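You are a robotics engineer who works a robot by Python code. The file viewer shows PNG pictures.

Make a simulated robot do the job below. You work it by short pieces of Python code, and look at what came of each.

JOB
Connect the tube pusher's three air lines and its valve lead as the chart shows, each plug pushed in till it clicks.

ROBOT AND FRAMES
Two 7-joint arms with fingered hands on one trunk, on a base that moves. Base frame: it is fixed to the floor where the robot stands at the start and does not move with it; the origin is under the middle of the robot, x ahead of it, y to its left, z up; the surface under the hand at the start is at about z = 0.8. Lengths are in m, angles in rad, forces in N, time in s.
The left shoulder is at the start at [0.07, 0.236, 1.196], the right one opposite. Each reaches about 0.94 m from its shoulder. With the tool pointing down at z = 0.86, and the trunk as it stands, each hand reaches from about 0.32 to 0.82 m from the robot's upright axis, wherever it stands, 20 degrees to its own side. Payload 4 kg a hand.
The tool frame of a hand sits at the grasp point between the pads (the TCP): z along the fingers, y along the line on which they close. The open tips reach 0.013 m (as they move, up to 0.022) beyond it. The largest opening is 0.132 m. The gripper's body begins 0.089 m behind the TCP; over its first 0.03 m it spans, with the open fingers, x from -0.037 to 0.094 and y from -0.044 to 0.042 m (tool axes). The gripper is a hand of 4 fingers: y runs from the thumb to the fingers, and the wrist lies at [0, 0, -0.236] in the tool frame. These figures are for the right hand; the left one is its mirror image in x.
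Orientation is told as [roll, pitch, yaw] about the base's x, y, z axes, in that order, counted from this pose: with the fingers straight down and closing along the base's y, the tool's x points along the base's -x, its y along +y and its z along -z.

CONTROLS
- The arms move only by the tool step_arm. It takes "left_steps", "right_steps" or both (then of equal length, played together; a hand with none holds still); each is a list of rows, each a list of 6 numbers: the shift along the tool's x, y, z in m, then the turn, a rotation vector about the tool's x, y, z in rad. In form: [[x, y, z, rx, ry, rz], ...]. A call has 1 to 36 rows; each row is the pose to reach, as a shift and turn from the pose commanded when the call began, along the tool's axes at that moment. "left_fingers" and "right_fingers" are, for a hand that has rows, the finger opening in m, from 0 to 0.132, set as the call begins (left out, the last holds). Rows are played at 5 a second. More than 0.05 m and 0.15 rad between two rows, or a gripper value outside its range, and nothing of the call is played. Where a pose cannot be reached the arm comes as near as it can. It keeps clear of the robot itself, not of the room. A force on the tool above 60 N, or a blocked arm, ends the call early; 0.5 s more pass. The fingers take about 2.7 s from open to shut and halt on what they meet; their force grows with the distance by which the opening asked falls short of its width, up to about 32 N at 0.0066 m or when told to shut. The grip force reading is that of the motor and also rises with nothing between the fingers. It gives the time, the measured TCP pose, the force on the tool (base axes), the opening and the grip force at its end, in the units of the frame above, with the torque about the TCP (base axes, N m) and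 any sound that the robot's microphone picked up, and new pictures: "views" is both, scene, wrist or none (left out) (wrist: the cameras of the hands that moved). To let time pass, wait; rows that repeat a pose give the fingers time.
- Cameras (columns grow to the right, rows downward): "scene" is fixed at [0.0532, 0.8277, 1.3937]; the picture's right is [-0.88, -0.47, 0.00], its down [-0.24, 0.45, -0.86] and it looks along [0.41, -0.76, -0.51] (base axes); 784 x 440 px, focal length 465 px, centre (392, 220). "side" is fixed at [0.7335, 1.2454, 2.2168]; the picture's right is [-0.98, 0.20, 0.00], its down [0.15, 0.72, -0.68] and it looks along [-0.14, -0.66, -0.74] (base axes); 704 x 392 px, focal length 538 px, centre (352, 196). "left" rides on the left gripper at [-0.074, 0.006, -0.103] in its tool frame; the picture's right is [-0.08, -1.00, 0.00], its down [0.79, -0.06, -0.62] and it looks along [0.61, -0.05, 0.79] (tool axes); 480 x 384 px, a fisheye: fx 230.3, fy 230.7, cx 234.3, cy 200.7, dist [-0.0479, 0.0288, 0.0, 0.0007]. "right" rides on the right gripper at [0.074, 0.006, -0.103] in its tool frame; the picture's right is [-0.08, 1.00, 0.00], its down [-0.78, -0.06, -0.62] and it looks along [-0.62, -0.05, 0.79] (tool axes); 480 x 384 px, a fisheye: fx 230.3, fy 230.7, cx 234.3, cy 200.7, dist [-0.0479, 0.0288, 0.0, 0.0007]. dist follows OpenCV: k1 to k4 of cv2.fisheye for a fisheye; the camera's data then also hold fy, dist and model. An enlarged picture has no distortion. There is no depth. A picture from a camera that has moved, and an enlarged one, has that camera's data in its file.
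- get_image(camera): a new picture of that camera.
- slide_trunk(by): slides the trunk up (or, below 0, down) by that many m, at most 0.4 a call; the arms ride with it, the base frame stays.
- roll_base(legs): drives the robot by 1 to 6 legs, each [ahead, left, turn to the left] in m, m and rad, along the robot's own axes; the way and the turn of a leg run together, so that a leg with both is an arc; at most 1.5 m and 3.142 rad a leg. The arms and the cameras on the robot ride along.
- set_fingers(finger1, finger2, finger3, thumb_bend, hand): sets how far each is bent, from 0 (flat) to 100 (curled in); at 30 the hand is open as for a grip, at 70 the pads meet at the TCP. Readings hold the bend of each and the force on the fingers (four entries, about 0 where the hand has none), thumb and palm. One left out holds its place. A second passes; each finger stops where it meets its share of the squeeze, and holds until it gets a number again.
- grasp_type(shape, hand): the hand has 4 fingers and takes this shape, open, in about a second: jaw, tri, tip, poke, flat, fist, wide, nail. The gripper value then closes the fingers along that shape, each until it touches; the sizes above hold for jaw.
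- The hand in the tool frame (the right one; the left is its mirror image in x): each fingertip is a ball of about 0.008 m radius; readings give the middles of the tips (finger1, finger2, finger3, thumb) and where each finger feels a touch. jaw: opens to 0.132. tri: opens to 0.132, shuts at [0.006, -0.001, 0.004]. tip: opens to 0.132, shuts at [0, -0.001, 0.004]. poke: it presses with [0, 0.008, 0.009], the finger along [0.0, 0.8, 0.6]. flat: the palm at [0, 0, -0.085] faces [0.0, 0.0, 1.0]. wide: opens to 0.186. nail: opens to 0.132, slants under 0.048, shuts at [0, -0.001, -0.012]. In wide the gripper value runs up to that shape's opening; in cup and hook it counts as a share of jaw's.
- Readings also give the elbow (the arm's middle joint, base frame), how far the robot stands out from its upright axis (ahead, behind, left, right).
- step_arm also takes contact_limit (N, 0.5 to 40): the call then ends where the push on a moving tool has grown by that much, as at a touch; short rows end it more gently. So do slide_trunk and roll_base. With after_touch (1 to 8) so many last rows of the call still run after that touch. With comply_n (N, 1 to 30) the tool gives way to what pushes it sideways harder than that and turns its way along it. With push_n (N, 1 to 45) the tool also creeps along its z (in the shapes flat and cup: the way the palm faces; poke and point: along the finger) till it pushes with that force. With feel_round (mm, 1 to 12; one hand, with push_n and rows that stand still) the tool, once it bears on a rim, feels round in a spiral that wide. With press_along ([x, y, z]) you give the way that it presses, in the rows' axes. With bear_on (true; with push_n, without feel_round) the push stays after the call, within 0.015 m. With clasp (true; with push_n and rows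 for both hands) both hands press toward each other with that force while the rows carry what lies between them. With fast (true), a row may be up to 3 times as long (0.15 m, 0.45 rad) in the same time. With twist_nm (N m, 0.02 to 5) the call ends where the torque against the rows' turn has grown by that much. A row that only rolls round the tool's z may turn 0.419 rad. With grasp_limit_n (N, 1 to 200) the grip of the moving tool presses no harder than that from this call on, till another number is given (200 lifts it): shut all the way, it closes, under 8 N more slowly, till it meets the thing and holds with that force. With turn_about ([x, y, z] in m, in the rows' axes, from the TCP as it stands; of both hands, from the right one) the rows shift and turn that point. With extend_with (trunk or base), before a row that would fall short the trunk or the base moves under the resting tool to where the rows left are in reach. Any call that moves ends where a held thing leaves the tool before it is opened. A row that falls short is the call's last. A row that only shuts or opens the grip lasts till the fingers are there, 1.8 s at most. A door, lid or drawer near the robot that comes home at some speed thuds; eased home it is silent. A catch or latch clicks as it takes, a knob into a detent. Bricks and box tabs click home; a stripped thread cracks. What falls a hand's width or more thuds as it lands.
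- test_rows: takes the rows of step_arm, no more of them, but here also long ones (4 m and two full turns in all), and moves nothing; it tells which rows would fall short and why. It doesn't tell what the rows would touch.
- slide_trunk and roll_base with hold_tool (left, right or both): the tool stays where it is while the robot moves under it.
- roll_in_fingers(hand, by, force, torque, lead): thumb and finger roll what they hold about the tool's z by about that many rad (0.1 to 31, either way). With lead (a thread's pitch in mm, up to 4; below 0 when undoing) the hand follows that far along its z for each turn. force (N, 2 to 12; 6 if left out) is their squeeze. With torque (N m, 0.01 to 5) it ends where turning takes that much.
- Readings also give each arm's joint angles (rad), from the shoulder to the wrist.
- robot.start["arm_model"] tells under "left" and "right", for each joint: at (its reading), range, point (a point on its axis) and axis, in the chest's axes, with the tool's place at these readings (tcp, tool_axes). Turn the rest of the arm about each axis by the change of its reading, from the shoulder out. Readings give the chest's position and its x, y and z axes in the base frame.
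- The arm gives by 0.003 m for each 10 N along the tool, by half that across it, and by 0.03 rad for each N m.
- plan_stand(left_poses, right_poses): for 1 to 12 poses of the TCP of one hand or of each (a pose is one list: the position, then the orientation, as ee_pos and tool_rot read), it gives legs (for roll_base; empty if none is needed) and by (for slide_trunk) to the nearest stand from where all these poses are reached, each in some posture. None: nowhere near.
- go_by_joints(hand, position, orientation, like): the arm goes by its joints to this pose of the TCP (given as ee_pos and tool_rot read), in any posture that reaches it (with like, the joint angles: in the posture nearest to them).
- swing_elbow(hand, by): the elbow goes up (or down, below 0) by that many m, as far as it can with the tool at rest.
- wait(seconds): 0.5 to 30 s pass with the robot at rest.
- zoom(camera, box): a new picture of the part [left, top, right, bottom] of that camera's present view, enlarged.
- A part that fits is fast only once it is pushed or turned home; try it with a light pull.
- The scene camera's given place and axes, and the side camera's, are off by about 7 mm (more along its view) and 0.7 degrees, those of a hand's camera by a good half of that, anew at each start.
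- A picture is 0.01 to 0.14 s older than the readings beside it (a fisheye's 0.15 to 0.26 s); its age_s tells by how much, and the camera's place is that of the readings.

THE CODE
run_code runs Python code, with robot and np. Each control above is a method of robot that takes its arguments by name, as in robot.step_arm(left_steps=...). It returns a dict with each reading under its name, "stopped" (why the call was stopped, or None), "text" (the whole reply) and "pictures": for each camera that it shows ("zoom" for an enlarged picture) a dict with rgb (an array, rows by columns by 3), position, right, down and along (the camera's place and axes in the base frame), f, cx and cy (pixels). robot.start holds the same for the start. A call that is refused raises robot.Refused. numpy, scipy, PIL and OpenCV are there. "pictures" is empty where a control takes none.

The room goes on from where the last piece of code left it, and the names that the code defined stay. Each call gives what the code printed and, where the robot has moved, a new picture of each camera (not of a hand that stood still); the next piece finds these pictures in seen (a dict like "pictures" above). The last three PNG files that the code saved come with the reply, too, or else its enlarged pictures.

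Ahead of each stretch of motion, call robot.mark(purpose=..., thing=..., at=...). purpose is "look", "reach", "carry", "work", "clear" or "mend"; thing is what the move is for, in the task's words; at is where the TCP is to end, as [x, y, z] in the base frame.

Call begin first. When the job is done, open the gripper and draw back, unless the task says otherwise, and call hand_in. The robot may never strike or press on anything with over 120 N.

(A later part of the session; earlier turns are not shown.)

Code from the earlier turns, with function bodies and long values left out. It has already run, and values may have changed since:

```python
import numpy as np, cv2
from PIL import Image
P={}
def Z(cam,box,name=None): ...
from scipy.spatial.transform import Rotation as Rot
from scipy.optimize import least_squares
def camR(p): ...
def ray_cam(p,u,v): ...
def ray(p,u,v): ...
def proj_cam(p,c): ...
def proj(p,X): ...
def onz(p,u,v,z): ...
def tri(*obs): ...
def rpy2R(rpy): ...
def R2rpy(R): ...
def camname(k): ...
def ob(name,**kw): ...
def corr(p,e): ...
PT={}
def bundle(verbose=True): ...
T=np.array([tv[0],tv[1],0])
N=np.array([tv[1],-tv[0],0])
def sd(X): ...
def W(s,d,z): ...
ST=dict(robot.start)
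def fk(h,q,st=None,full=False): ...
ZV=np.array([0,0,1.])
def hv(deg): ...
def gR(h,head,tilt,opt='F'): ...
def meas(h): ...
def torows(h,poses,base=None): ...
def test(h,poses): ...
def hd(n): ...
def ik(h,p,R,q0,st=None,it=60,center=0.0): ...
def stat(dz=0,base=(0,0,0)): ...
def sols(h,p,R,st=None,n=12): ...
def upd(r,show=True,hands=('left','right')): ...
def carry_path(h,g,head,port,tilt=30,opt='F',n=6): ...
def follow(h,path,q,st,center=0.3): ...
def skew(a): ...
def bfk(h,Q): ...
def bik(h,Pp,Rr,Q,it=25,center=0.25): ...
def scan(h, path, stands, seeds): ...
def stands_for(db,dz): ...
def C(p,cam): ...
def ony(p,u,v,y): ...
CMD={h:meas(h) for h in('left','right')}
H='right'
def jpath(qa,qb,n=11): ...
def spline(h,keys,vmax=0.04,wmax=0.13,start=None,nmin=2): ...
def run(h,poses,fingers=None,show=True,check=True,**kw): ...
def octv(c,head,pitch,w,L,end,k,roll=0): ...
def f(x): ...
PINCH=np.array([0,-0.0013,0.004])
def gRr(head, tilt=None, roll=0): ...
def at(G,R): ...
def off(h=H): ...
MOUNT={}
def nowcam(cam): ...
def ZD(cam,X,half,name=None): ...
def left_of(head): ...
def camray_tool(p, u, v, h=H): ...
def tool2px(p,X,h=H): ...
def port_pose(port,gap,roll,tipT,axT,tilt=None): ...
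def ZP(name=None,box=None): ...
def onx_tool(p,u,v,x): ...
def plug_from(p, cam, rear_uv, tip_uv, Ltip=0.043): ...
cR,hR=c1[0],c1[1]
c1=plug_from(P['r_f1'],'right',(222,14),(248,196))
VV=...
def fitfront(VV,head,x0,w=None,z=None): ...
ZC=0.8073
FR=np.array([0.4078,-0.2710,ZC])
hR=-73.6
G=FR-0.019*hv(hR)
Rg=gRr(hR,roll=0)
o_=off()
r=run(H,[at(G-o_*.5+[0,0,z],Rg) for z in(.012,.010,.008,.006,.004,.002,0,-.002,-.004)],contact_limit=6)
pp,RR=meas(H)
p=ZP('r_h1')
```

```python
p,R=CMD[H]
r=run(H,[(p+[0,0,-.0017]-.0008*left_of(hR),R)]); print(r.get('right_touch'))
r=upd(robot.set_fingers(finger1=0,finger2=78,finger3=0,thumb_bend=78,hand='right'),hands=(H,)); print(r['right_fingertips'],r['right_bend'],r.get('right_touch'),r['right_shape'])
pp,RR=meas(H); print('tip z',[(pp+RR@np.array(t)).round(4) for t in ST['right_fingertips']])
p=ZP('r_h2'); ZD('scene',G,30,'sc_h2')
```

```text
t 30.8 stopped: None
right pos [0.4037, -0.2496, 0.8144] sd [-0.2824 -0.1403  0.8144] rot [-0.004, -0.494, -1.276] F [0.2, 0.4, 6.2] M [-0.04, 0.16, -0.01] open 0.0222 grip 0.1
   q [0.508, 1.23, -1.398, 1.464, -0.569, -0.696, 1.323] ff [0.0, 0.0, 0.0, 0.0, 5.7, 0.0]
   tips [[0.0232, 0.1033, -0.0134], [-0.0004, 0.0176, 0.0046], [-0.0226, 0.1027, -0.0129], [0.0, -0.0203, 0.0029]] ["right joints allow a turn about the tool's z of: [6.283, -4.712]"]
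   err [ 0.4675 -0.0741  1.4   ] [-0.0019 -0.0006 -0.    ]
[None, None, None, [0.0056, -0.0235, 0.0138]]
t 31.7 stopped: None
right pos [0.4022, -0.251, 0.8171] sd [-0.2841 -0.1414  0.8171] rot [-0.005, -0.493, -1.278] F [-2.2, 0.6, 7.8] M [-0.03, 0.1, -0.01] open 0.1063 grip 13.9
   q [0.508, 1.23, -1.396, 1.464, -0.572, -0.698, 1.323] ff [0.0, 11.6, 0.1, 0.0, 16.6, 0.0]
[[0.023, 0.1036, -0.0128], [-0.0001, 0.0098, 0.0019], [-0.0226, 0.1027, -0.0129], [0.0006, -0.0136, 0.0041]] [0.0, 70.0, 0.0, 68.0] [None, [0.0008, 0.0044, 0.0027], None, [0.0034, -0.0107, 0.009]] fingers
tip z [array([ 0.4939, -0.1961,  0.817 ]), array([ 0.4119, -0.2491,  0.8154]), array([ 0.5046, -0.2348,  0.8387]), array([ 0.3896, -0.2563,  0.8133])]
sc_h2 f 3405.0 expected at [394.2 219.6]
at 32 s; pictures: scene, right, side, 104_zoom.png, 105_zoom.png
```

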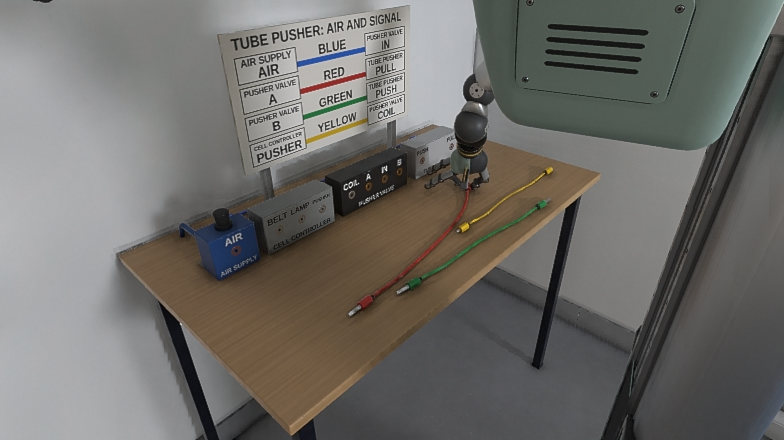

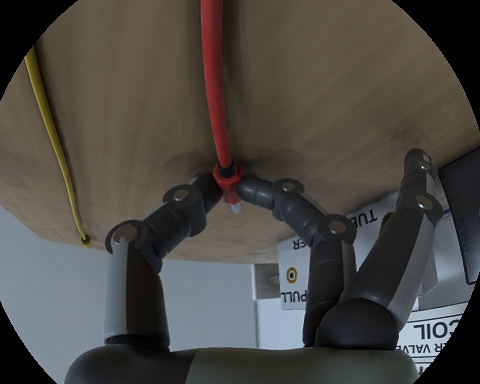

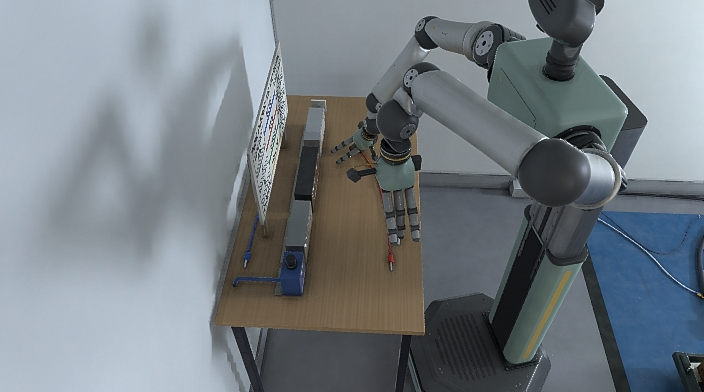

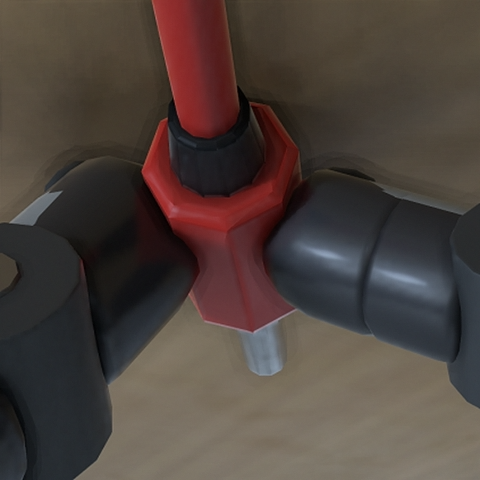

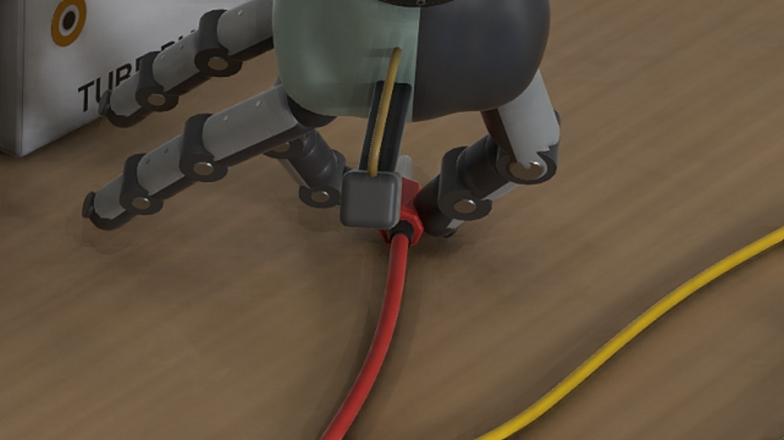

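```python
p,R=CMD[H]
r=run(H,[(p+[0,0,.004],R),(p+[0,0,.009],R)]); print(r.get('right_touch'),r['right_bend'])
a=ZP('r_i1')
r=upd(robot.wait(seconds=2),hands=(H,)); print(r['right_fingertips'],r.get('right_touch'),r['right_bend'])
b=ZP('r_i2')
Image.fromarray(np.hstack([P['r_h2']['rgb'],a['rgb'],b['rgb']])).save('cmp.png')
print(a['cx'],a['cy'],b['cx'],b['cy'],P['r_h2']['cy'])
```

```text
t 32.7 stopped: None
right pos [0.4025, -0.2507, 0.8221] sd [-0.2837 -0.1412  0.8221] rot [-0.001, -0.49, -1.278] F [0.0, -1.1, 0.5] M [0.01, 0.05, 0.0] open 0.1063 grip 10.3
   q [0.511, 1.248, -1.389, 1.489, -0.583, -0.7, 1.33] ff [0.0, 11.2, 0.0, 0.0, 9.7, 0.1]
   tips [[0.023, 0.1036, -0.0128], [-0.0001, 0.0098, 0.0019], [-0.0226, 0.1027, -0.0129], [0.0006, -0.0136, 0.0041]] ["right joints allow a turn about the tool's z of: [6.283, -4.712]"]
   err [-0.7325 -1.1741  0.1   ] [ 0.0027 -0.002  -0.0006]
[None, [0.0007, 0.0047, 0.0038], None, [0.0014, -0.0086, 0.0054]] [0.0, 70.0, 0.0, 68.0]
t 34.7 stopped: None
right pos [0.4026, -0.2507, 0.8219] sd [-0.2837 -0.1411  0.8219] rot [-0.001, -0.49, -1.278] F [0.5, -0.1, -0.2] M [0.01, 0.01, -0.02] open 0.1063 grip 10.7
   q [0.511, 1.248, -1.389, 1.489, -0.583, -0.7, 1.33] ff [0.1, 11.2, 0.0, 0.0, 9.9, 0.1]
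[[0.023, 0.1036, -0.0128], [-0.0001, 0.0098, 0.0019], [-0.0226, 0.1027, -0.0129], [0.0006, -0.0136, 0.0041]] [None, [0.0016, 0.0046, 0.0035], None, [0.0014, -0.0092, 0.0065]] [0.0, 70.0, 0.0, 68.0]
252.4 308.9 252.4 308.9 308.9
at 35 s; pictures: scene, right, side, cmp.png
```

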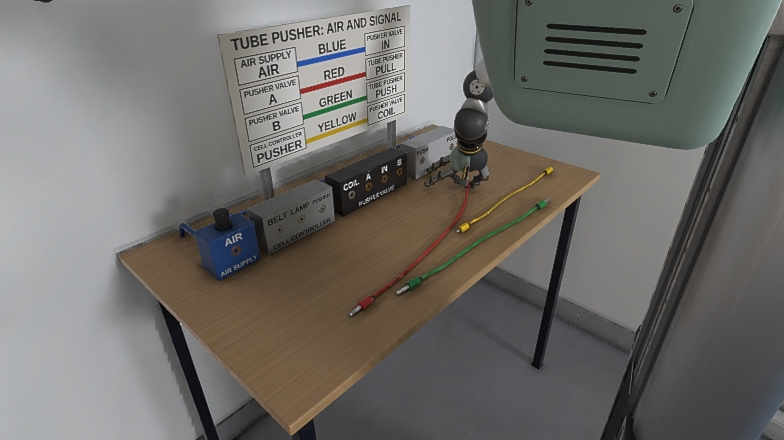

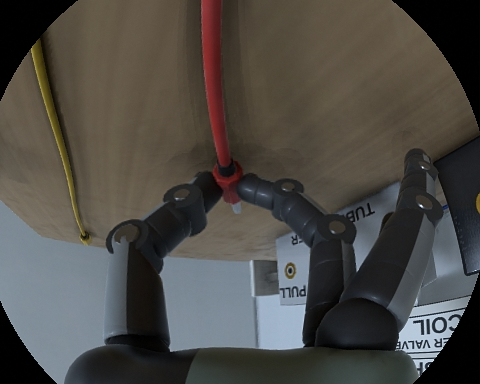

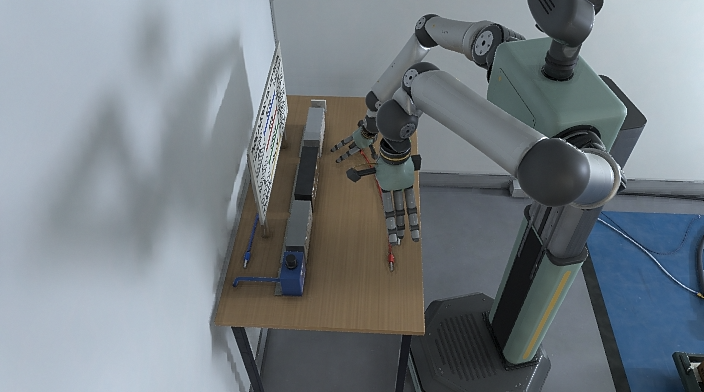

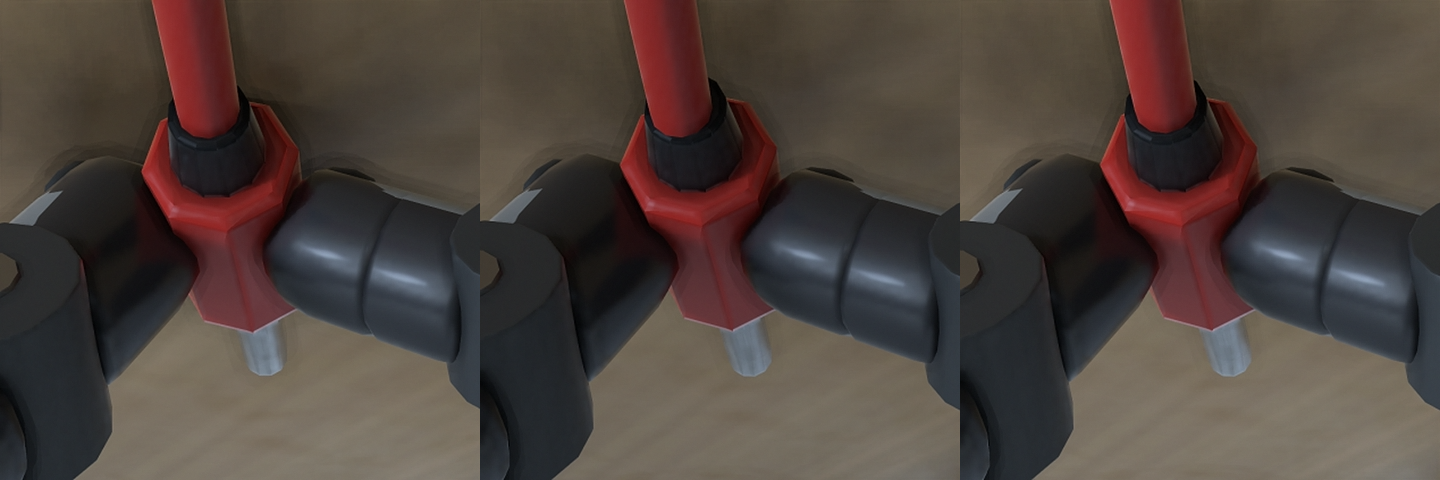

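```python
from PIL import ImageDraw
def plug_lines(F,a,roll,Lp,Ls=0.028,w=0.015,rp=0.003,upv=ZV):
    l=np.cross(upv,a); l/=np.linalg.norm(l); u=np.cross(a,l); r=w/2/np.cos(np.pi/8)
    ring=lambda c,r,n,ph:[c+r*(np.cos(ph+2*np.pi*k/n)*u+np.sin(ph+2*np.pi*k/n)*l) for k in range(n+1)]
    f=ring(F,r,8,np.pi/8+roll); b=ring(F-Ls*a,r,8,np.pi/8+roll)
    return [f,b]+[[f[i],b[i]] for i in range(8)]+[ring(F+(Lp-.001)*a,rp,16,0),ring(F+Lp*a,rp-.001,16,0)]
def overlay(p,lines,pf,name,scale=2):
    im=Image.fromarray(p['rgb']).resize((p['rgb'].shape[1]*scale,p['rgb'].shape[0]*scale),Image.BICUBIC); d=ImageDraw.Draw(im)
    for L in lines: d.line([tuple(pf(x)*scale) for x in L],fill=(255,255,0),width=1)
    if name: im.save(name)
    return im
ims=[]
for k,uvs in [('r_e1',VV['r_e1']),('r_a1',[(191,295),(222,312),(261,310),(286,287)])]:
    hh=-73.5 if k=='r_e1' else -85.7
    x,_=fitfront({k:uvs},hh,cR if k=='r_e1' else PT['redR'],w=.015); print(k,x)
    q=C(P[k],'right'); ims.append(overlay(P[k],plug_lines(x[:3],hv(hh),x[4],.030),lambda X:proj(q,X),None,scale=2))
Image.fromarray(np.hstack([np.array(i) for i in ims])).save('ov.png')
Image.fromarray(P['r_i2']['rgb'][60:400,80:380]).resize((900,1020),Image.BICUBIC).save('big.png')
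```

```text
r_e1 [ 0.408  -0.2717  0.8075  0.015   0.0324]
r_a1 [ 0.4545 -0.0936  0.8081  0.015   0.024 ]
at 35 s; pictures: ov.png, big.png
```

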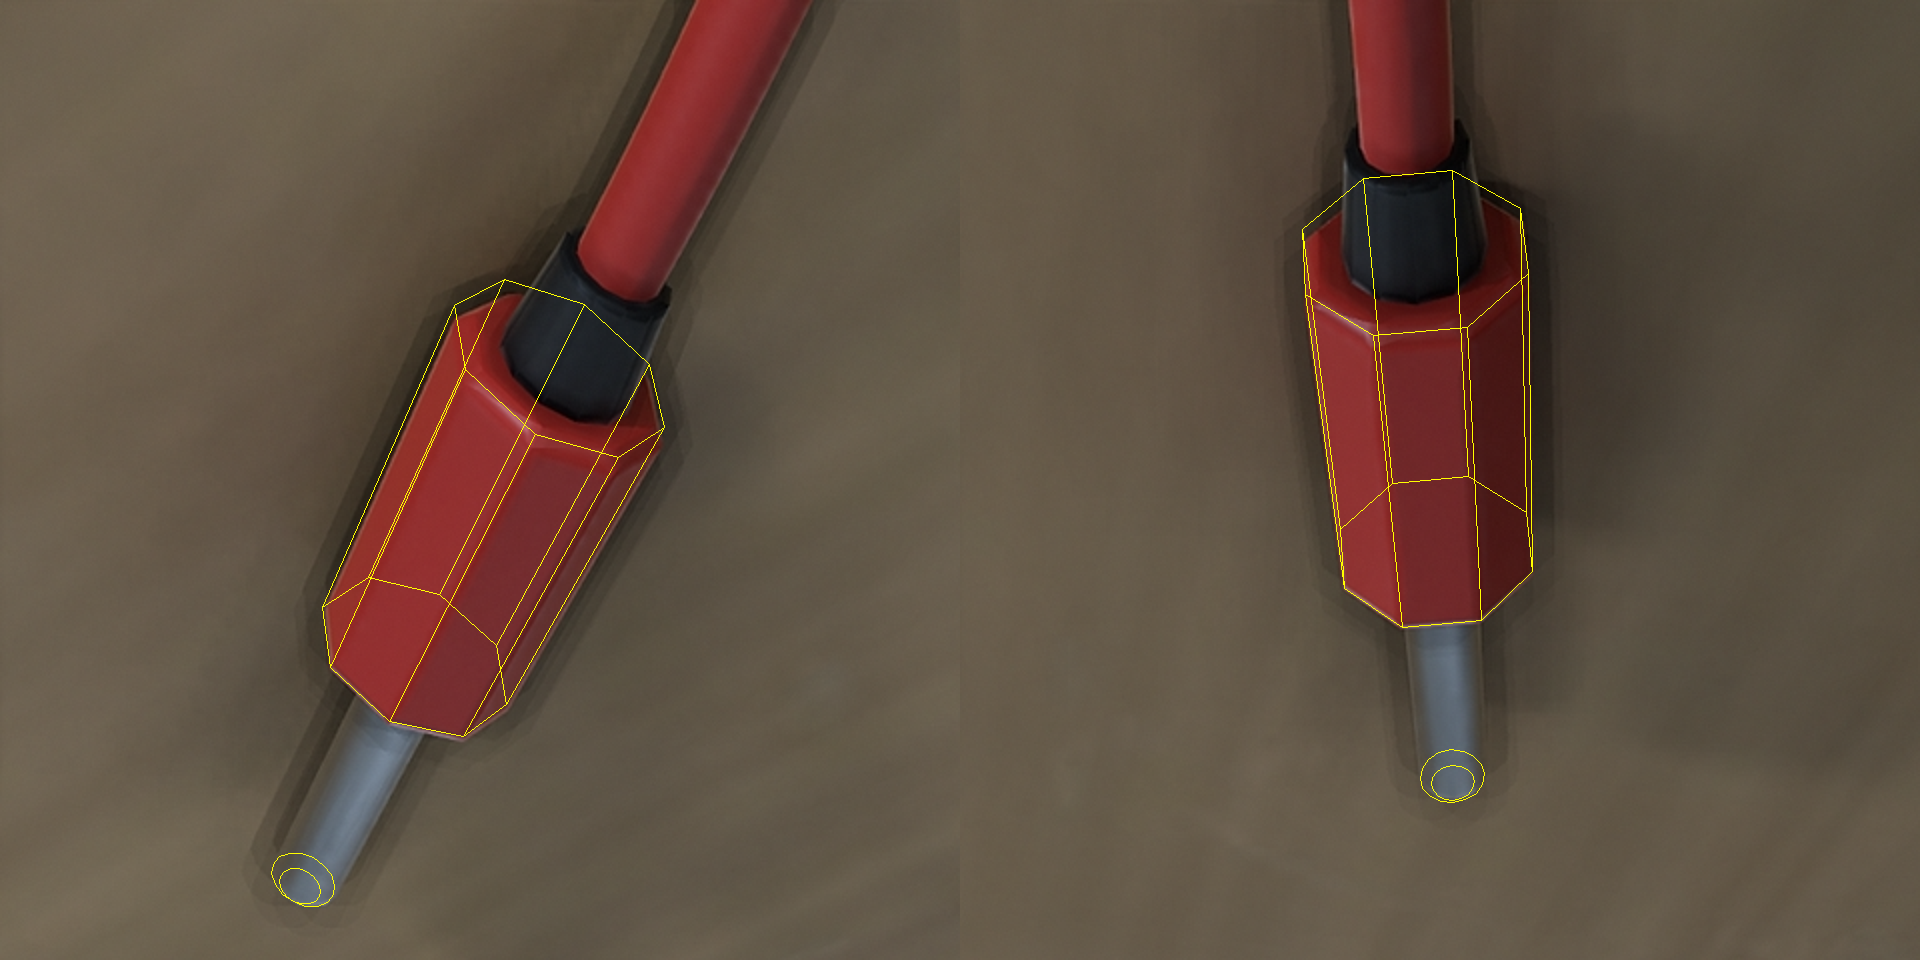

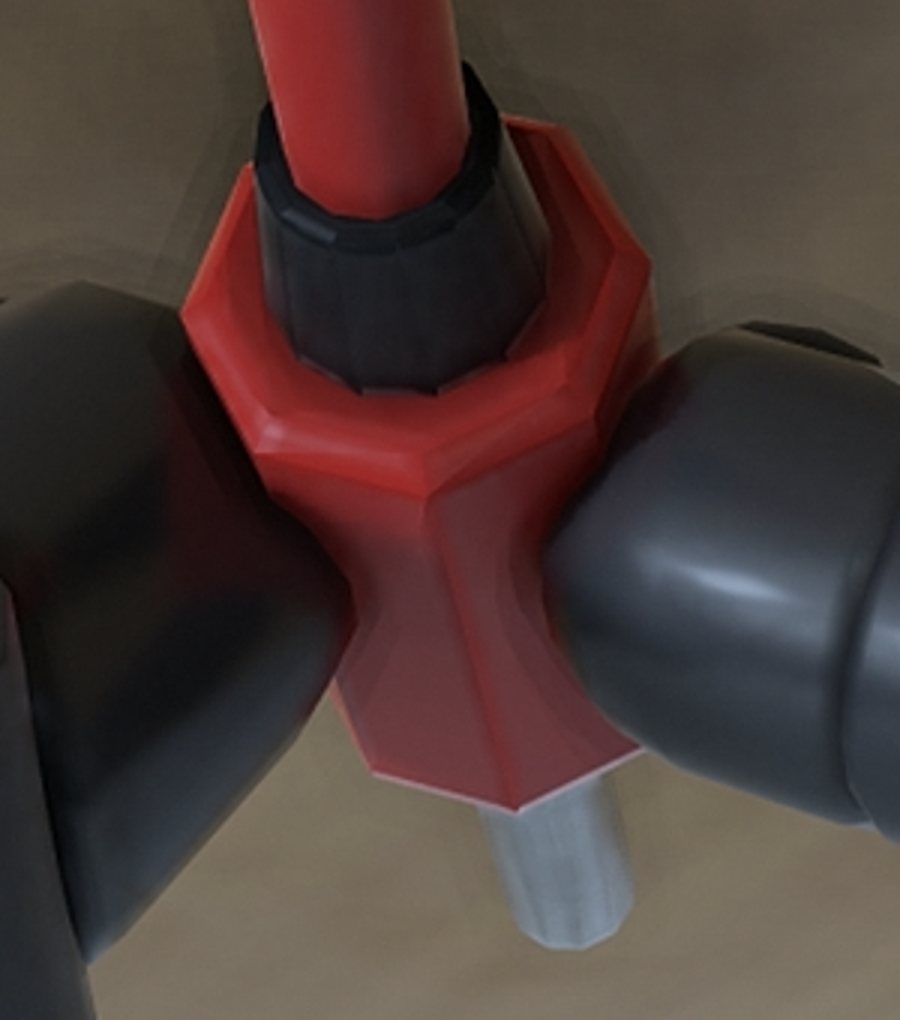

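```python
UPT=np.array([-np.sin(np.radians(28)),0,-np.cos(np.radians(28))]); FWT=np.array([-np.cos(np.radians(28)),0,np.sin(np.radians(28))]); LFT=np.cross(UPT,FWT)
def axis_t(yaw,pitch): return (FWT*np.cos(yaw)+LFT*np.sin(yaw))*np.cos(pitch)+UPT*np.sin(pitch)
def vtx(F,a,back,ang,w=.015):
    l=np.cross(UPT,a); l/=np.linalg.norm(l); u=np.cross(a,l); return F-back*a+w/2/np.cos(np.pi/8)*(np.cos(ang)*u+np.sin(ang)*l)
def fit_held(p,verts,tip,Lp=.030,Ls=.0265,x0=None):
    # verts: (back 0/1, angle deg from top toward image right, px)
    def f(x):
        a=axis_t(x[3],x[4]); o=[tool2px(p,vtx(x[:3],a,Ls*b,np.radians(an)+x[5]))-uv for b,an,uv in verts]
        if tip is not None: o.append(tool2px(p,x[:3]+(Lp-.001)*a)-tip)
        return np.ravel(o)
    s=least_squares(f,np.r_[PINCH+.019*FWT,0,0,0] if x0 is None else x0,x_scale=[1e-3]*3+[.02]*3); x=s.x; a=axis_t(x[3],x[4])
    print('front',x[:3],'rel pinch fwd/left/up mm',(np.array([FWT,LFT,UPT])@(x[:3]-PINCH)*1000).round(1),'yaw,pitch,roll',np.degrees(x[3:]).round(1),'res',s.fun.round(1))
    return x,x[:3]+Lp*a,a
B=lambda u,v:np.array([80+u/3,60+v/3])
xh,tipT,axT=fit_held(P['r_i2'],[(1,0,B(427,498)),(1,-45,B(255,455)),(1,-90,B(183,315)),(1,45,B(596,420)),(1,90,B(652,262)),(1,135,B(560,124)),(0,0,B(517,811)),(0,-45,B(372,772))],B(572,889))
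pp,RR=meas(H); print('tip world',pp+RR@tipT,'axis',RR@axT)
ROLL=8
end=port_pose(PT['PULL'],.020,ROLL,tipT,axT)
p,R=CMD[H]
keys=[at(W(-.31,-.135,.845),gRr(-60,roll=2)),at(W(-.385,-.105,.858),gRr(-30,roll=6)),end]
path=spline(H,keys,vmax=.015,wmax=.07); print(len(path))
robot.mark(purpose='carry',thing='red air line plug to TUBE PUSHER PULL',at=[float(x) for x in end[0]])
r=run(H,path); print(r.get('right_touch'))
p=ZP('r_j0');p=ZP('r_j1',[187,165,277,255]); print(tool2px(p,tipT),proj(C(p,'right'),PT['PULL']))
ZD('scene',PT['PULL']-.03*N,35,'sc_j1')
```

```text
front [-0.0128 -0.0011  0.0152] rel pinch fwd/left/up mm [16.6  0.2 -3.8] yaw,pitch,roll [2.5 0.1 2.2] res [ 0.4  0.1 -0.2  0.4 -1.4  0.9 -0.5 -1.5 -0.6 -0.6  2.5  1.2  0.  -0.5 -0.1 -0.2 -0.1  0.1]
tip world [ 0.4168 -0.297   0.8147] axis [ 0.3301 -0.9439  0.0029]
15
t 38.6 stopped: None
right pos [0.4411, -0.3878, 0.8586] sd [-0.4064 -0.0688  0.8586] rot [0.163, -0.477, -0.385] F [0.2, 0.4, 0.3] M [-0.01, -0.03, -0.01] open 0.1057 grip 9.7
   q [0.485, 1.312, -1.497, 0.887, -0.056, 0.403, 0.298] ff [0.0, 10.8, 0.1, 0.0, 9.6, 0.0]
   tips [[0.023, 0.1036, -0.0128], [-0.0001, 0.0098, 0.0019], [-0.0231, 0.1032, -0.0128], [-0.0004, -0.0129, 0.0039]] ["right joints allow a turn about the tool's z of: [6.283, -3.84]"]
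   err [-2.7775 -2.1287 -0.1377] [ 0.0045 -0.0031 -0.0062]
[None, [0.0009, 0.0054, 0.0048], None, [0.0004, -0.0083, 0.0061]]
[271.3763 239.243 ] [301.8897 289.7101]
sc_j1 f 2914.7 expected at [393.5 221.1]
at 39 s; pictures: scene, right, side, 115_zoom.png, 116_zoom.png, 117_zoom.png
```

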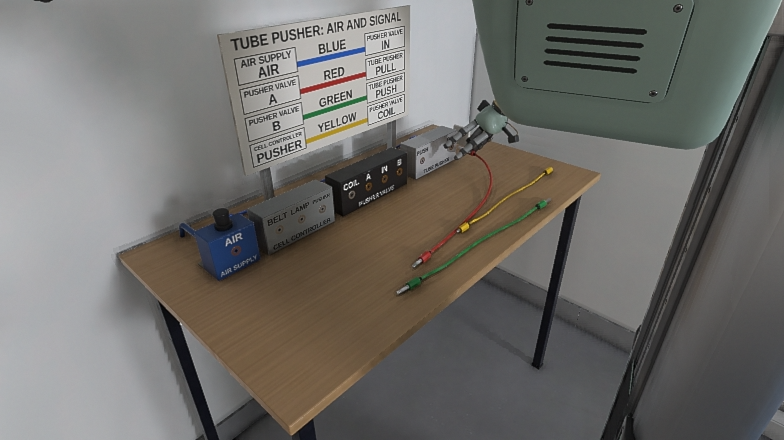

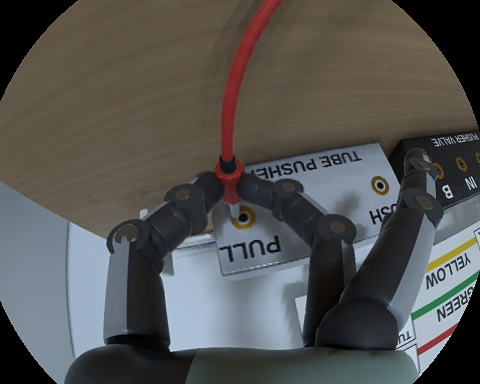

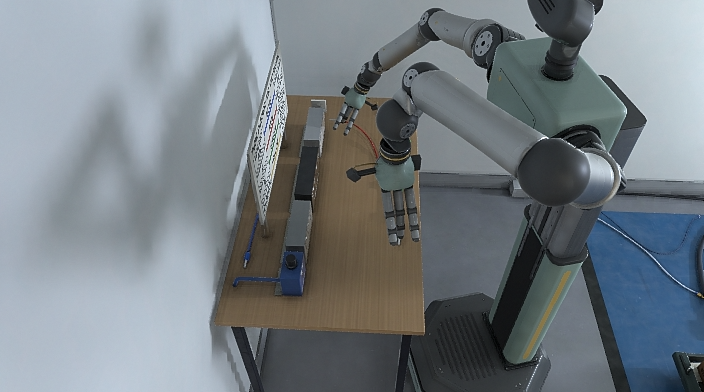

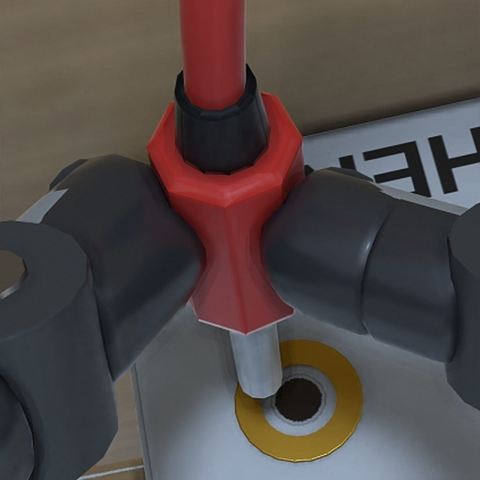

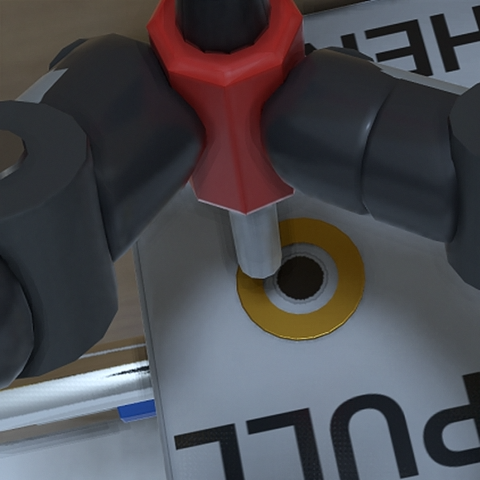

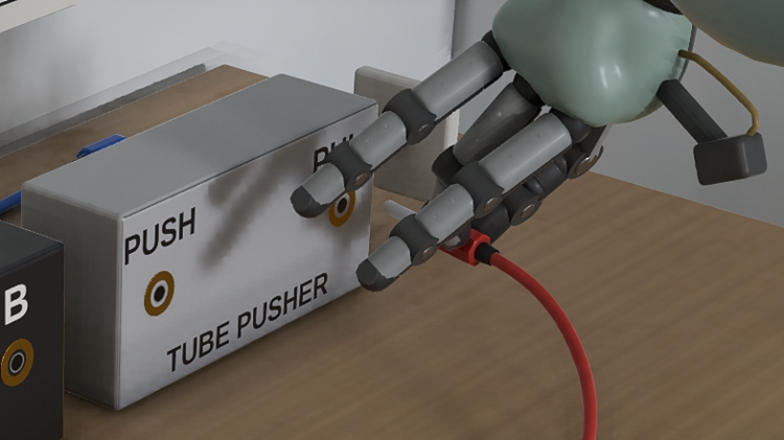

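```python
def big(p,box=(100,40,380,480),name='big.png',sc=3):
    x0,y0,x1,y1=box; im=Image.fromarray(p['rgb'][y0:y1,x0:x1]).resize(((x1-x0)*sc,(y1-y0)*sc),Image.BICUBIC); im.save(name)
    return lambda u,v:np.array([x0+u/sc,y0+v/sc])
def ring_fit(p,cam,guess,rad=0.0108,show=None,grey=False):
    # outer edge of a port's ring, found along spokes and put on the port plane
    q=C(p,cam); lab=cv2.cvtColor(cv2.GaussianBlur(p['rgb'],(0,0),1),cv2.COLOR_RGB2LAB).astype(float)
    from scipy.ndimage import map_coordinates
    c=np.array(guess,float); d0=c@N; R_=camR(q)
    def pj(X): cc=(X-q['position'])@R_; return np.stack([q['cx']+q['f']*cc[:,0]/cc[:,2],q['cy']+q['f']*cc[:,1]/cc[:,2]],1)
    for it,span in enumerate((.003,.002,.0012)):
        E=[]; rs=np.linspace(rad-span,rad+span,61)
        for an in np.linspace(0,2*np.pi,90,endpoint=False):
            e=np.cos(an)*T+np.sin(an)*ZV; uv=pj(c+rs[:,None]*e)
            if uv.min()<2 or uv[:,0].max()>p['rgb'].shape[1]-3 or uv[:,1].max()>p['rgb'].shape[0]-3: continue
            v=np.stack([map_coordinates(lab[...,k],[uv[:,1]-.5,uv[:,0]-.5],order=1) for k in range(3)],1)
            g=np.linalg.norm(v[4:]-v[:-4],axis=1) if grey else (v[:-4,2]-v[4:,2]); i=g.argmax()
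            if g[i]>(4 if grey else 5) and 0<i<len(g)-1: E.append(c+rs[i+2]*e)
        E=np.array(E); e2=np.stack([E@T,E[:,2]],1)
        s=least_squares(lambda x:(np.linalg.norm(e2-x[:2],axis=1)-x[2])/1e-4,[c@T,c[2],rad],loss='cauchy',x_scale=1e-3)
        c=s.x[0]*T+s.x[1]*ZV+d0*N; rad=s.x[2]
    uv=pj(c[None])[0]; print('ring',sd(c),'rad',round(rad,5),'n',len(E),'inl',(np.abs(s.fun)<2).sum(),'px',uv.round(1))
    if show: overlay(p,[[c+rad*(np.cos(a)*T+np.sin(a)*ZV) for a in np.linspace(0,2*np.pi,40)]],lambda X:pj(X[None])[0],show,1)
    return c,rad,uv
def onport(p,cam,u,v,port):
    o,d=ray(C(p,cam),u,v); return o+d*((port-o)@N)/(d@N)
for k,n,uv in[('r_j1','PULL',(301,278)),('r_e2','PULL',(249,234)),('r_a2','PUSH',(212,215)),('r_a3','IN',(294,189)),('sc_valve','A',(303,253)),('sc_j1','PUSH',(158,294))]:
    print(k,end=' '); ring_fit(P[k],camname(k),onport(P[k],camname(k),*uv,PT[n]),show='ring.png' if k=='r_j1' else None)
B=big(P['r_j0'])
```

```text
r_j1 ring [-0.4043  0.0018  0.8491] rad 0.01038 n 75 inl 75 px [300.5 277.9]
r_e2 ring [-0.4044  0.0018  0.8514] rad 0.01039 n 90 inl 90 px [248.4 234.5]
r_a2 ring [-0.2684  0.0019  0.8509] rad 0.01036 n 20 inl 20 px [212.9 215.4]
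r_a3 ring [-0.1143  0.0006  0.8513] rad 0.01049 n 90 inl 84 px [292.6 189.6]
sc_valve ring [-0.0561  0.0003  0.851 ] rad 0.0106 n 1 inl 1 px [302.8 253.2]
sc_j1 Traceback (most recent call last):
  File "code41", line 28, in <module>
    print(k,end=' '); ring_fit(P[k],camname(k),onport(P[k],camname(k),*uv,PT[n]),show='ring.png' if k=='r_j1' else None)
                      ~~~~~~~~^^^^^^^^^^^^^^^^^^^^^^^^^^^^^^^^^^^^^^^^^^^^^^^^^^^^^^^^^^^^^^^^^^^^^^^^^^^^^^^^^^^^^^^^^^
  File "code41", line 19, in ring_fit
    E=np.array(E); e2=np.stack([E@T,E[:,2]],1)
                                ~^~
ValueError: matmul: Input operand 1 has a mismatch in its core dimension 0, with gufunc signature (n?,k),(k,m?)->(n?,m?) (size 3 is different from 0)
at 39 s; pictures: ring.png
```

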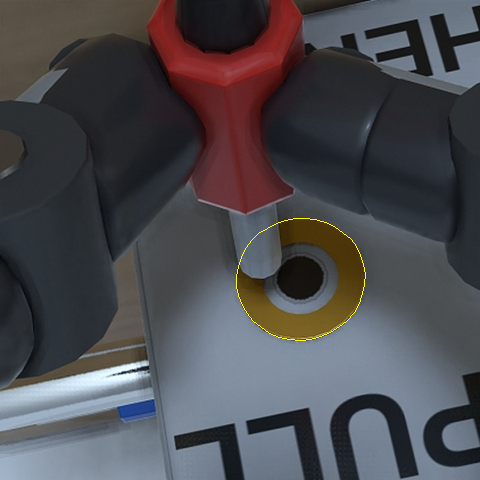

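```python
B=big(P['r_j0'],(110,60,350,420))
```

```text
at 39 s; pictures: big.png
```

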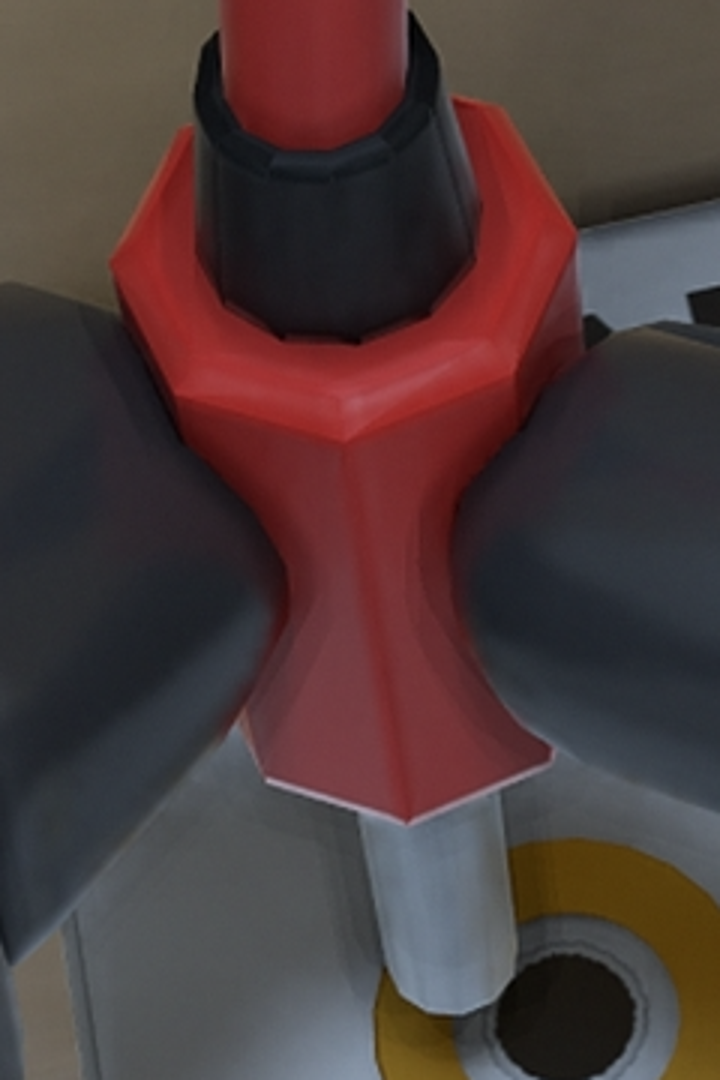

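```python
def w2t(p,X,vec=False,h=H):
    Rm=MOUNT[h][1]@camR(p).T
    return Rm@X if vec else MOUNT[h][0]+Rm@(np.array(X)-p['position'])
def report(p,port,tipT,axT):
    pT=w2t(p,port); nT=w2t(p,N,True); tT=w2t(p,T,True); zT=w2t(p,ZV,True); e=tipT-pT
    print('tip rel port  s %.1f  d %.1f  z %.1f mm;  axis yaw %.1f pitch %.1f deg'%(e@tT*1e3,e@nT*1e3,e@zT*1e3,np.degrees(np.arcsin(axT@tT)),np.degrees(np.arcsin(axT@zT))))
    return pT,nT
def aligned(p,port,tipT,axT,gap,gain=1.0,extra_roll=0):
    pT,nT=report(p,port,tipT,axT); v=np.cross(axT,nT); dR=Rot.from_rotvec(nT*np.radians(extra_roll)).as_matrix()@Rot.from_rotvec(v*gain).as_matrix()
    dp=pT-gap*nT-dR@tipT; p0,R0_=CMD[H]; return (p0+R0_@dp,R0_@dR)
xh,tipT,axT=fit_held(P['r_j0'],[(1,0,B(346,442)),(1,-45,B(177,397)),(1,-90,B(111,264)),(1,-135,B(182,127)),(1,45,B(515,377)),(1,90,B(577,232)),(1,135,B(500,104)),(0,0,B(408,824)),(0,-45,B(267,780)),(0,45,B(553,760))],B(451,954))
port,rad,_=ring_fit(P['r_j1'],'right',onport(P['r_j1'],'right',301,278,PT['PULL']),rad=.0104)
tgt=aligned(P['r_j1'],port,tipT,axT,.004)
R=tgt[1]; print('spare rel plug front: fwd/left/up',[(np.array([N,T,ZV])@(R@(np.array(t)-xh[:3]))*1e3).round(1) for t in ST['right_fingertips']])
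robot.mark(purpose='work',thing='red air line plug into TUBE PUSHER PULL',at=[float(x) for x in tgt[0]+.034*N])
r=run(H,spline(H,[tgt],vmax=.007,wmax=.04))
p=ZP('r_k0');p=ZP('r_k1',[187,165,277,255]); port,rad,_=ring_fit(p,'right',PT['PULL'],rad=.0104); report(p,port,tipT,axT); print(tool2px(p,tipT))
ZD('scene',PT['PULL']-.02*N,25,'sc_k1')
```

```text
front [-0.0134 -0.0015  0.0147] rel pinch fwd/left/up mm [16.8 -0.2 -3.2] yaw,pitch,roll [ 0.2  5.4 -0. ] res [ 0.3  0.7 -0.4 -0.2 -0.8  0.1 -1.2  0.7  0.5 -0.9  0.7  0.2  1.2  0.9  0.4 -1.2 -0.5 -1.1 -0.7 -0.1  0.5  1. ]
ring [-0.4043  0.0018  0.8491] rad 0.01038 n 75 inl 75 px [300.5 277.9]
tip rel port  s -4.8  d -20.5  z 3.9 mm;  axis yaw -3.5 pitch 5.1 deg
spare rel plug front: fwd/left/up [array([-44.4, 102.3,  25.8]), array([-17.2,  10.2,   8.3]), array([-1.8, 99.7, 43.2]), array([-16.1, -12.1,   3.4])]
t 39.8 stopped: None
right pos [0.4612, -0.3912, 0.8597] sd [-0.4045 -0.0485  0.8597] rot [0.152, -0.388, -0.316] F [0.2, -0.3, 0.7] M [0.01, -0.01, 0.0] open 0.105 grip 10.0
   q [0.656, 1.215, -1.578, 0.695, -0.271, 0.531, 0.159] ff [0.0, 10.3, 0.0, 0.1, 9.6, 0.0]
   tips [[0.023, 0.1036, -0.0128], [-0.0001, 0.0098, 0.0019], [-0.0231, 0.1032, -0.0128], [-0.0004, -0.0129, 0.0039]] ["right joints allow a turn about the tool's z of: [3.665, -3.84]"]
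   err [ 0.374  -3.1449  0.6062] [ 0.003  -0.0024 -0.0021]
ring [-0.4055  0.0018  0.8506] rad 0.01042 n 78 inl 78 px [260.4 269.9]
tip rel port  s 0.3  d -2.3  z -0.0 mm;  axis yaw 0.3 pitch 0.0 deg
[261.4348 262.3267]
sc_k1 f 4089.5 expected at [396.3 222.6]
at 40 s; pictures: scene, right, side, 121_zoom.png, 122_zoom.png, 123_zoom.png
```

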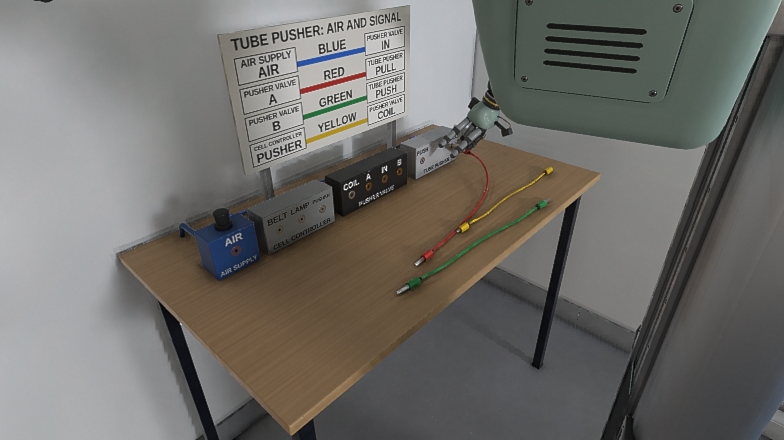

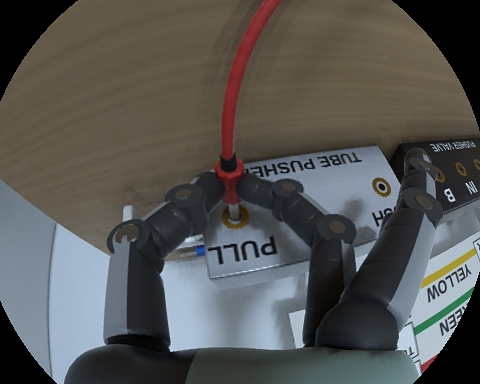

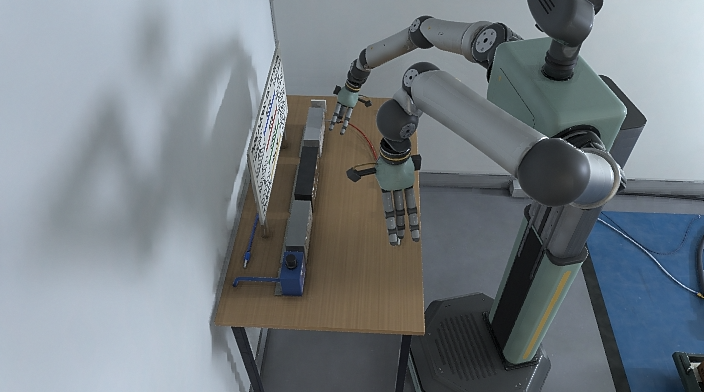

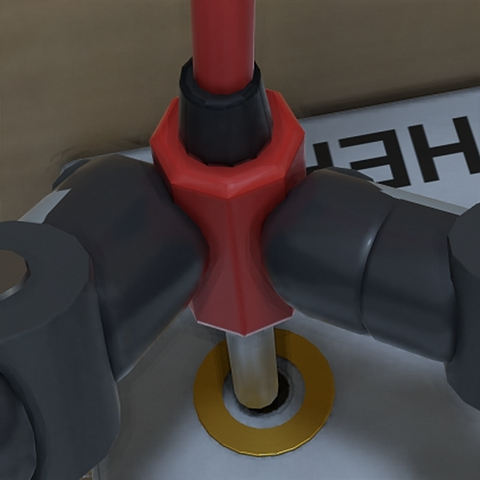

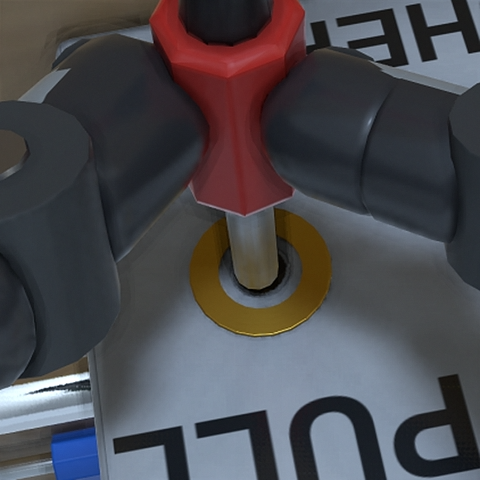

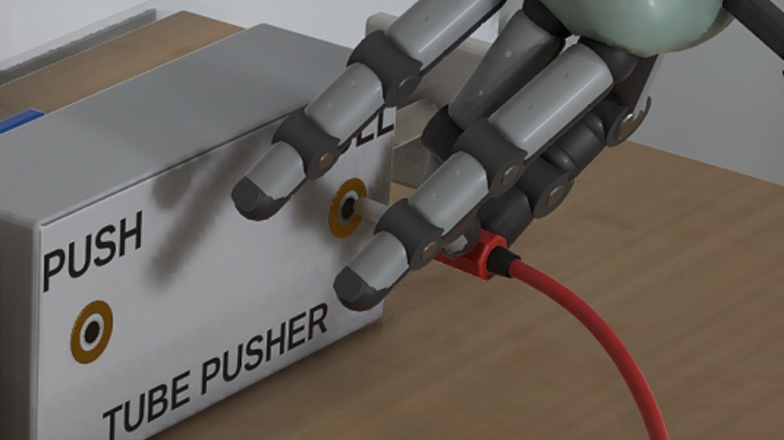

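```python
def retip(p,uv,tipT,axT,xh,Lp=.030):
    # pin tip seen at uv: swing the plug about the pinch so that it matches
    o,d=camray_tool(p,*uv); t0=tipT-.001*axT; t1=o+d*((t0-o)@axT)/(d@axT); piv=xh[:3]-.017*axT
    a=(t1-piv)/np.linalg.norm(t1-piv); return t1+.001*a,a
tipT,axT=retip(P['r_k1'],(256,267),tipT,axT,xh)
tgt=aligned(P['r_k1'],port,tipT,axT,.002,extra_roll=8)
test(H,[tgt,(tgt[0]+.036*N,tgt[1])])
R=tgt[1]; print('spare rel plug front: fwd/left/up',[(np.array([N,T,ZV])@(R@(np.array(t)-xh[:3]))*1e3).round(1) for t in ST['right_fingertips']])
print(ik(H,tgt[0]+.036*N,tgt[1],ST['right_joint angles']))
```

```text
tip rel port  s -0.6  d -2.3  z 1.0 mm;  axis yaw -0.8 pitch 1.4 deg
right right hand would fall short: row 2 (row 2: the arm is stretched; short by 0.038 m and 0.0 rad; the last pose is in reach with the trunk moved by -0.05 m; with extend_with the robot looks for a place from which the rows are in reach)
right fingertips at the last pose, as now bent (base frame): [[0.493, -0.298, 0.892], [0.497, -0.391, 0.861], [0.534, -0.313, 0.908], [0.493, -0.412, 0.852]]
spare rel plug front: fwd/left/up [array([-45.2,  97. ,  40.8]), array([-17.1,   8.6,  10. ]), array([-2.1, 92.7, 56.7]), array([-15.8, -12.7,   2.1])]
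(array([ 0.6385,  0.8877, -1.8325,  0.0349,  0.0278,  1.027 ,  0.5319]), np.float64(0.03201610923756209), np.float64(1.1102230246251565e-16))
at 40 s; pictures: scene, side
```

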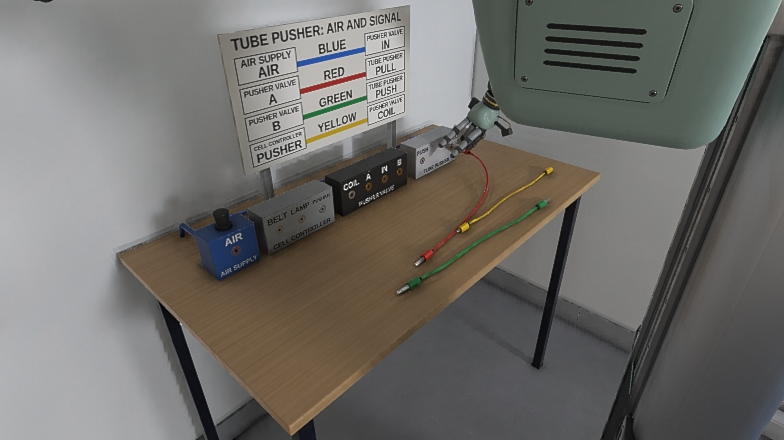

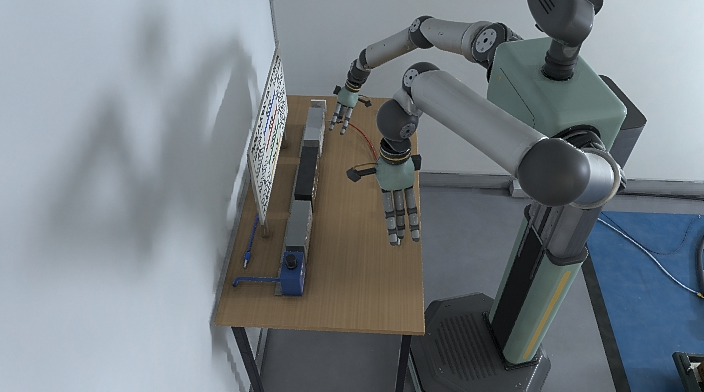

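```python
tgt=aligned(P['r_k1'],port,tipT,axT,.008,extra_roll=8)
r=run(H,spline(H,[tgt],vmax=.007,wmax=.05))
m0=meas(H)
r=upd(robot.slide_trunk(by=-0.09,hold_tool='right'),hands=(H,)); print(r['chest position'],r.get('right_touch'))
print('moved',meas(H)[0]-m0[0]); CMD['left']=meas('left')
p=ZP('r_l0');p=ZP('r_l1',[187,165,277,255]); port,rad,_=ring_fit(p,'right',PT['PULL'],rad=.0104); report(p,port,tipT,axT); print(tool2px(p,tipT-.001*axT))
B=big(P['r_l0'],(110,60,350,420))
```

```text
tip rel port  s -0.6  d -2.3  z 1.0 mm;  axis yaw -0.8 pitch 1.4 deg
t 41.2 stopped: None
right pos [0.4537, -0.3907, 0.859] sd [-0.406  -0.0558  0.859 ] rot [0.297, -0.353, -0.353] F [0.1, -0.4, 0.4] M [0.02, 0.01, 0.0] open 0.1051 grip 10.1
   q [0.641, 1.037, -1.665, 0.284, -0.192, 0.909, 0.248] ff [0.1, 10.2, 0.0, 0.0, 9.5, 0.1]
   tips [[0.023, 0.1036, -0.0128], [-0.0001, 0.0098, 0.0019], [-0.0231, 0.1032, -0.0128], [-0.0004, -0.0129, 0.0039]] ["right joints allow a turn about the tool's z of: [2.793, -3.665]"]
   err [-1.464  -2.8298 -0.1788] [ 0.0013  0.0001 -0.002 ]
t 43.2 stopped: None
right pos [0.4558, -0.3907, 0.8611] sd [-0.4054 -0.0538  0.8611] rot [0.3, -0.354, -0.357] F [0.2, -0.1, -0.8] M [-0.02, -0.02, 0.01] open 0.1049 grip 9.3
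   q [0.888, 1.403, -1.672, 0.845, -0.452, 0.684, 0.115] ff [0.1, 9.5, 0.1, 0.0, 9.4, 0.0]
[0.044, 0.3571, 1.3547] [None, [0.0019, 0.0059, 0.0066], None, [0.0014, -0.0069, 0.0067]]
moved [0.0021 0.     0.0021]
ring [-0.405   0.0018  0.8499] rad 0.01039 n 79 inl 79 px [261. 288.]
tip rel port  s -0.6  d -8.4  z 1.2 mm;  axis yaw -0.2 pitch -0.1 deg
[256. 267.]
at 43 s; pictures: scene, right, left, side, big.png
```

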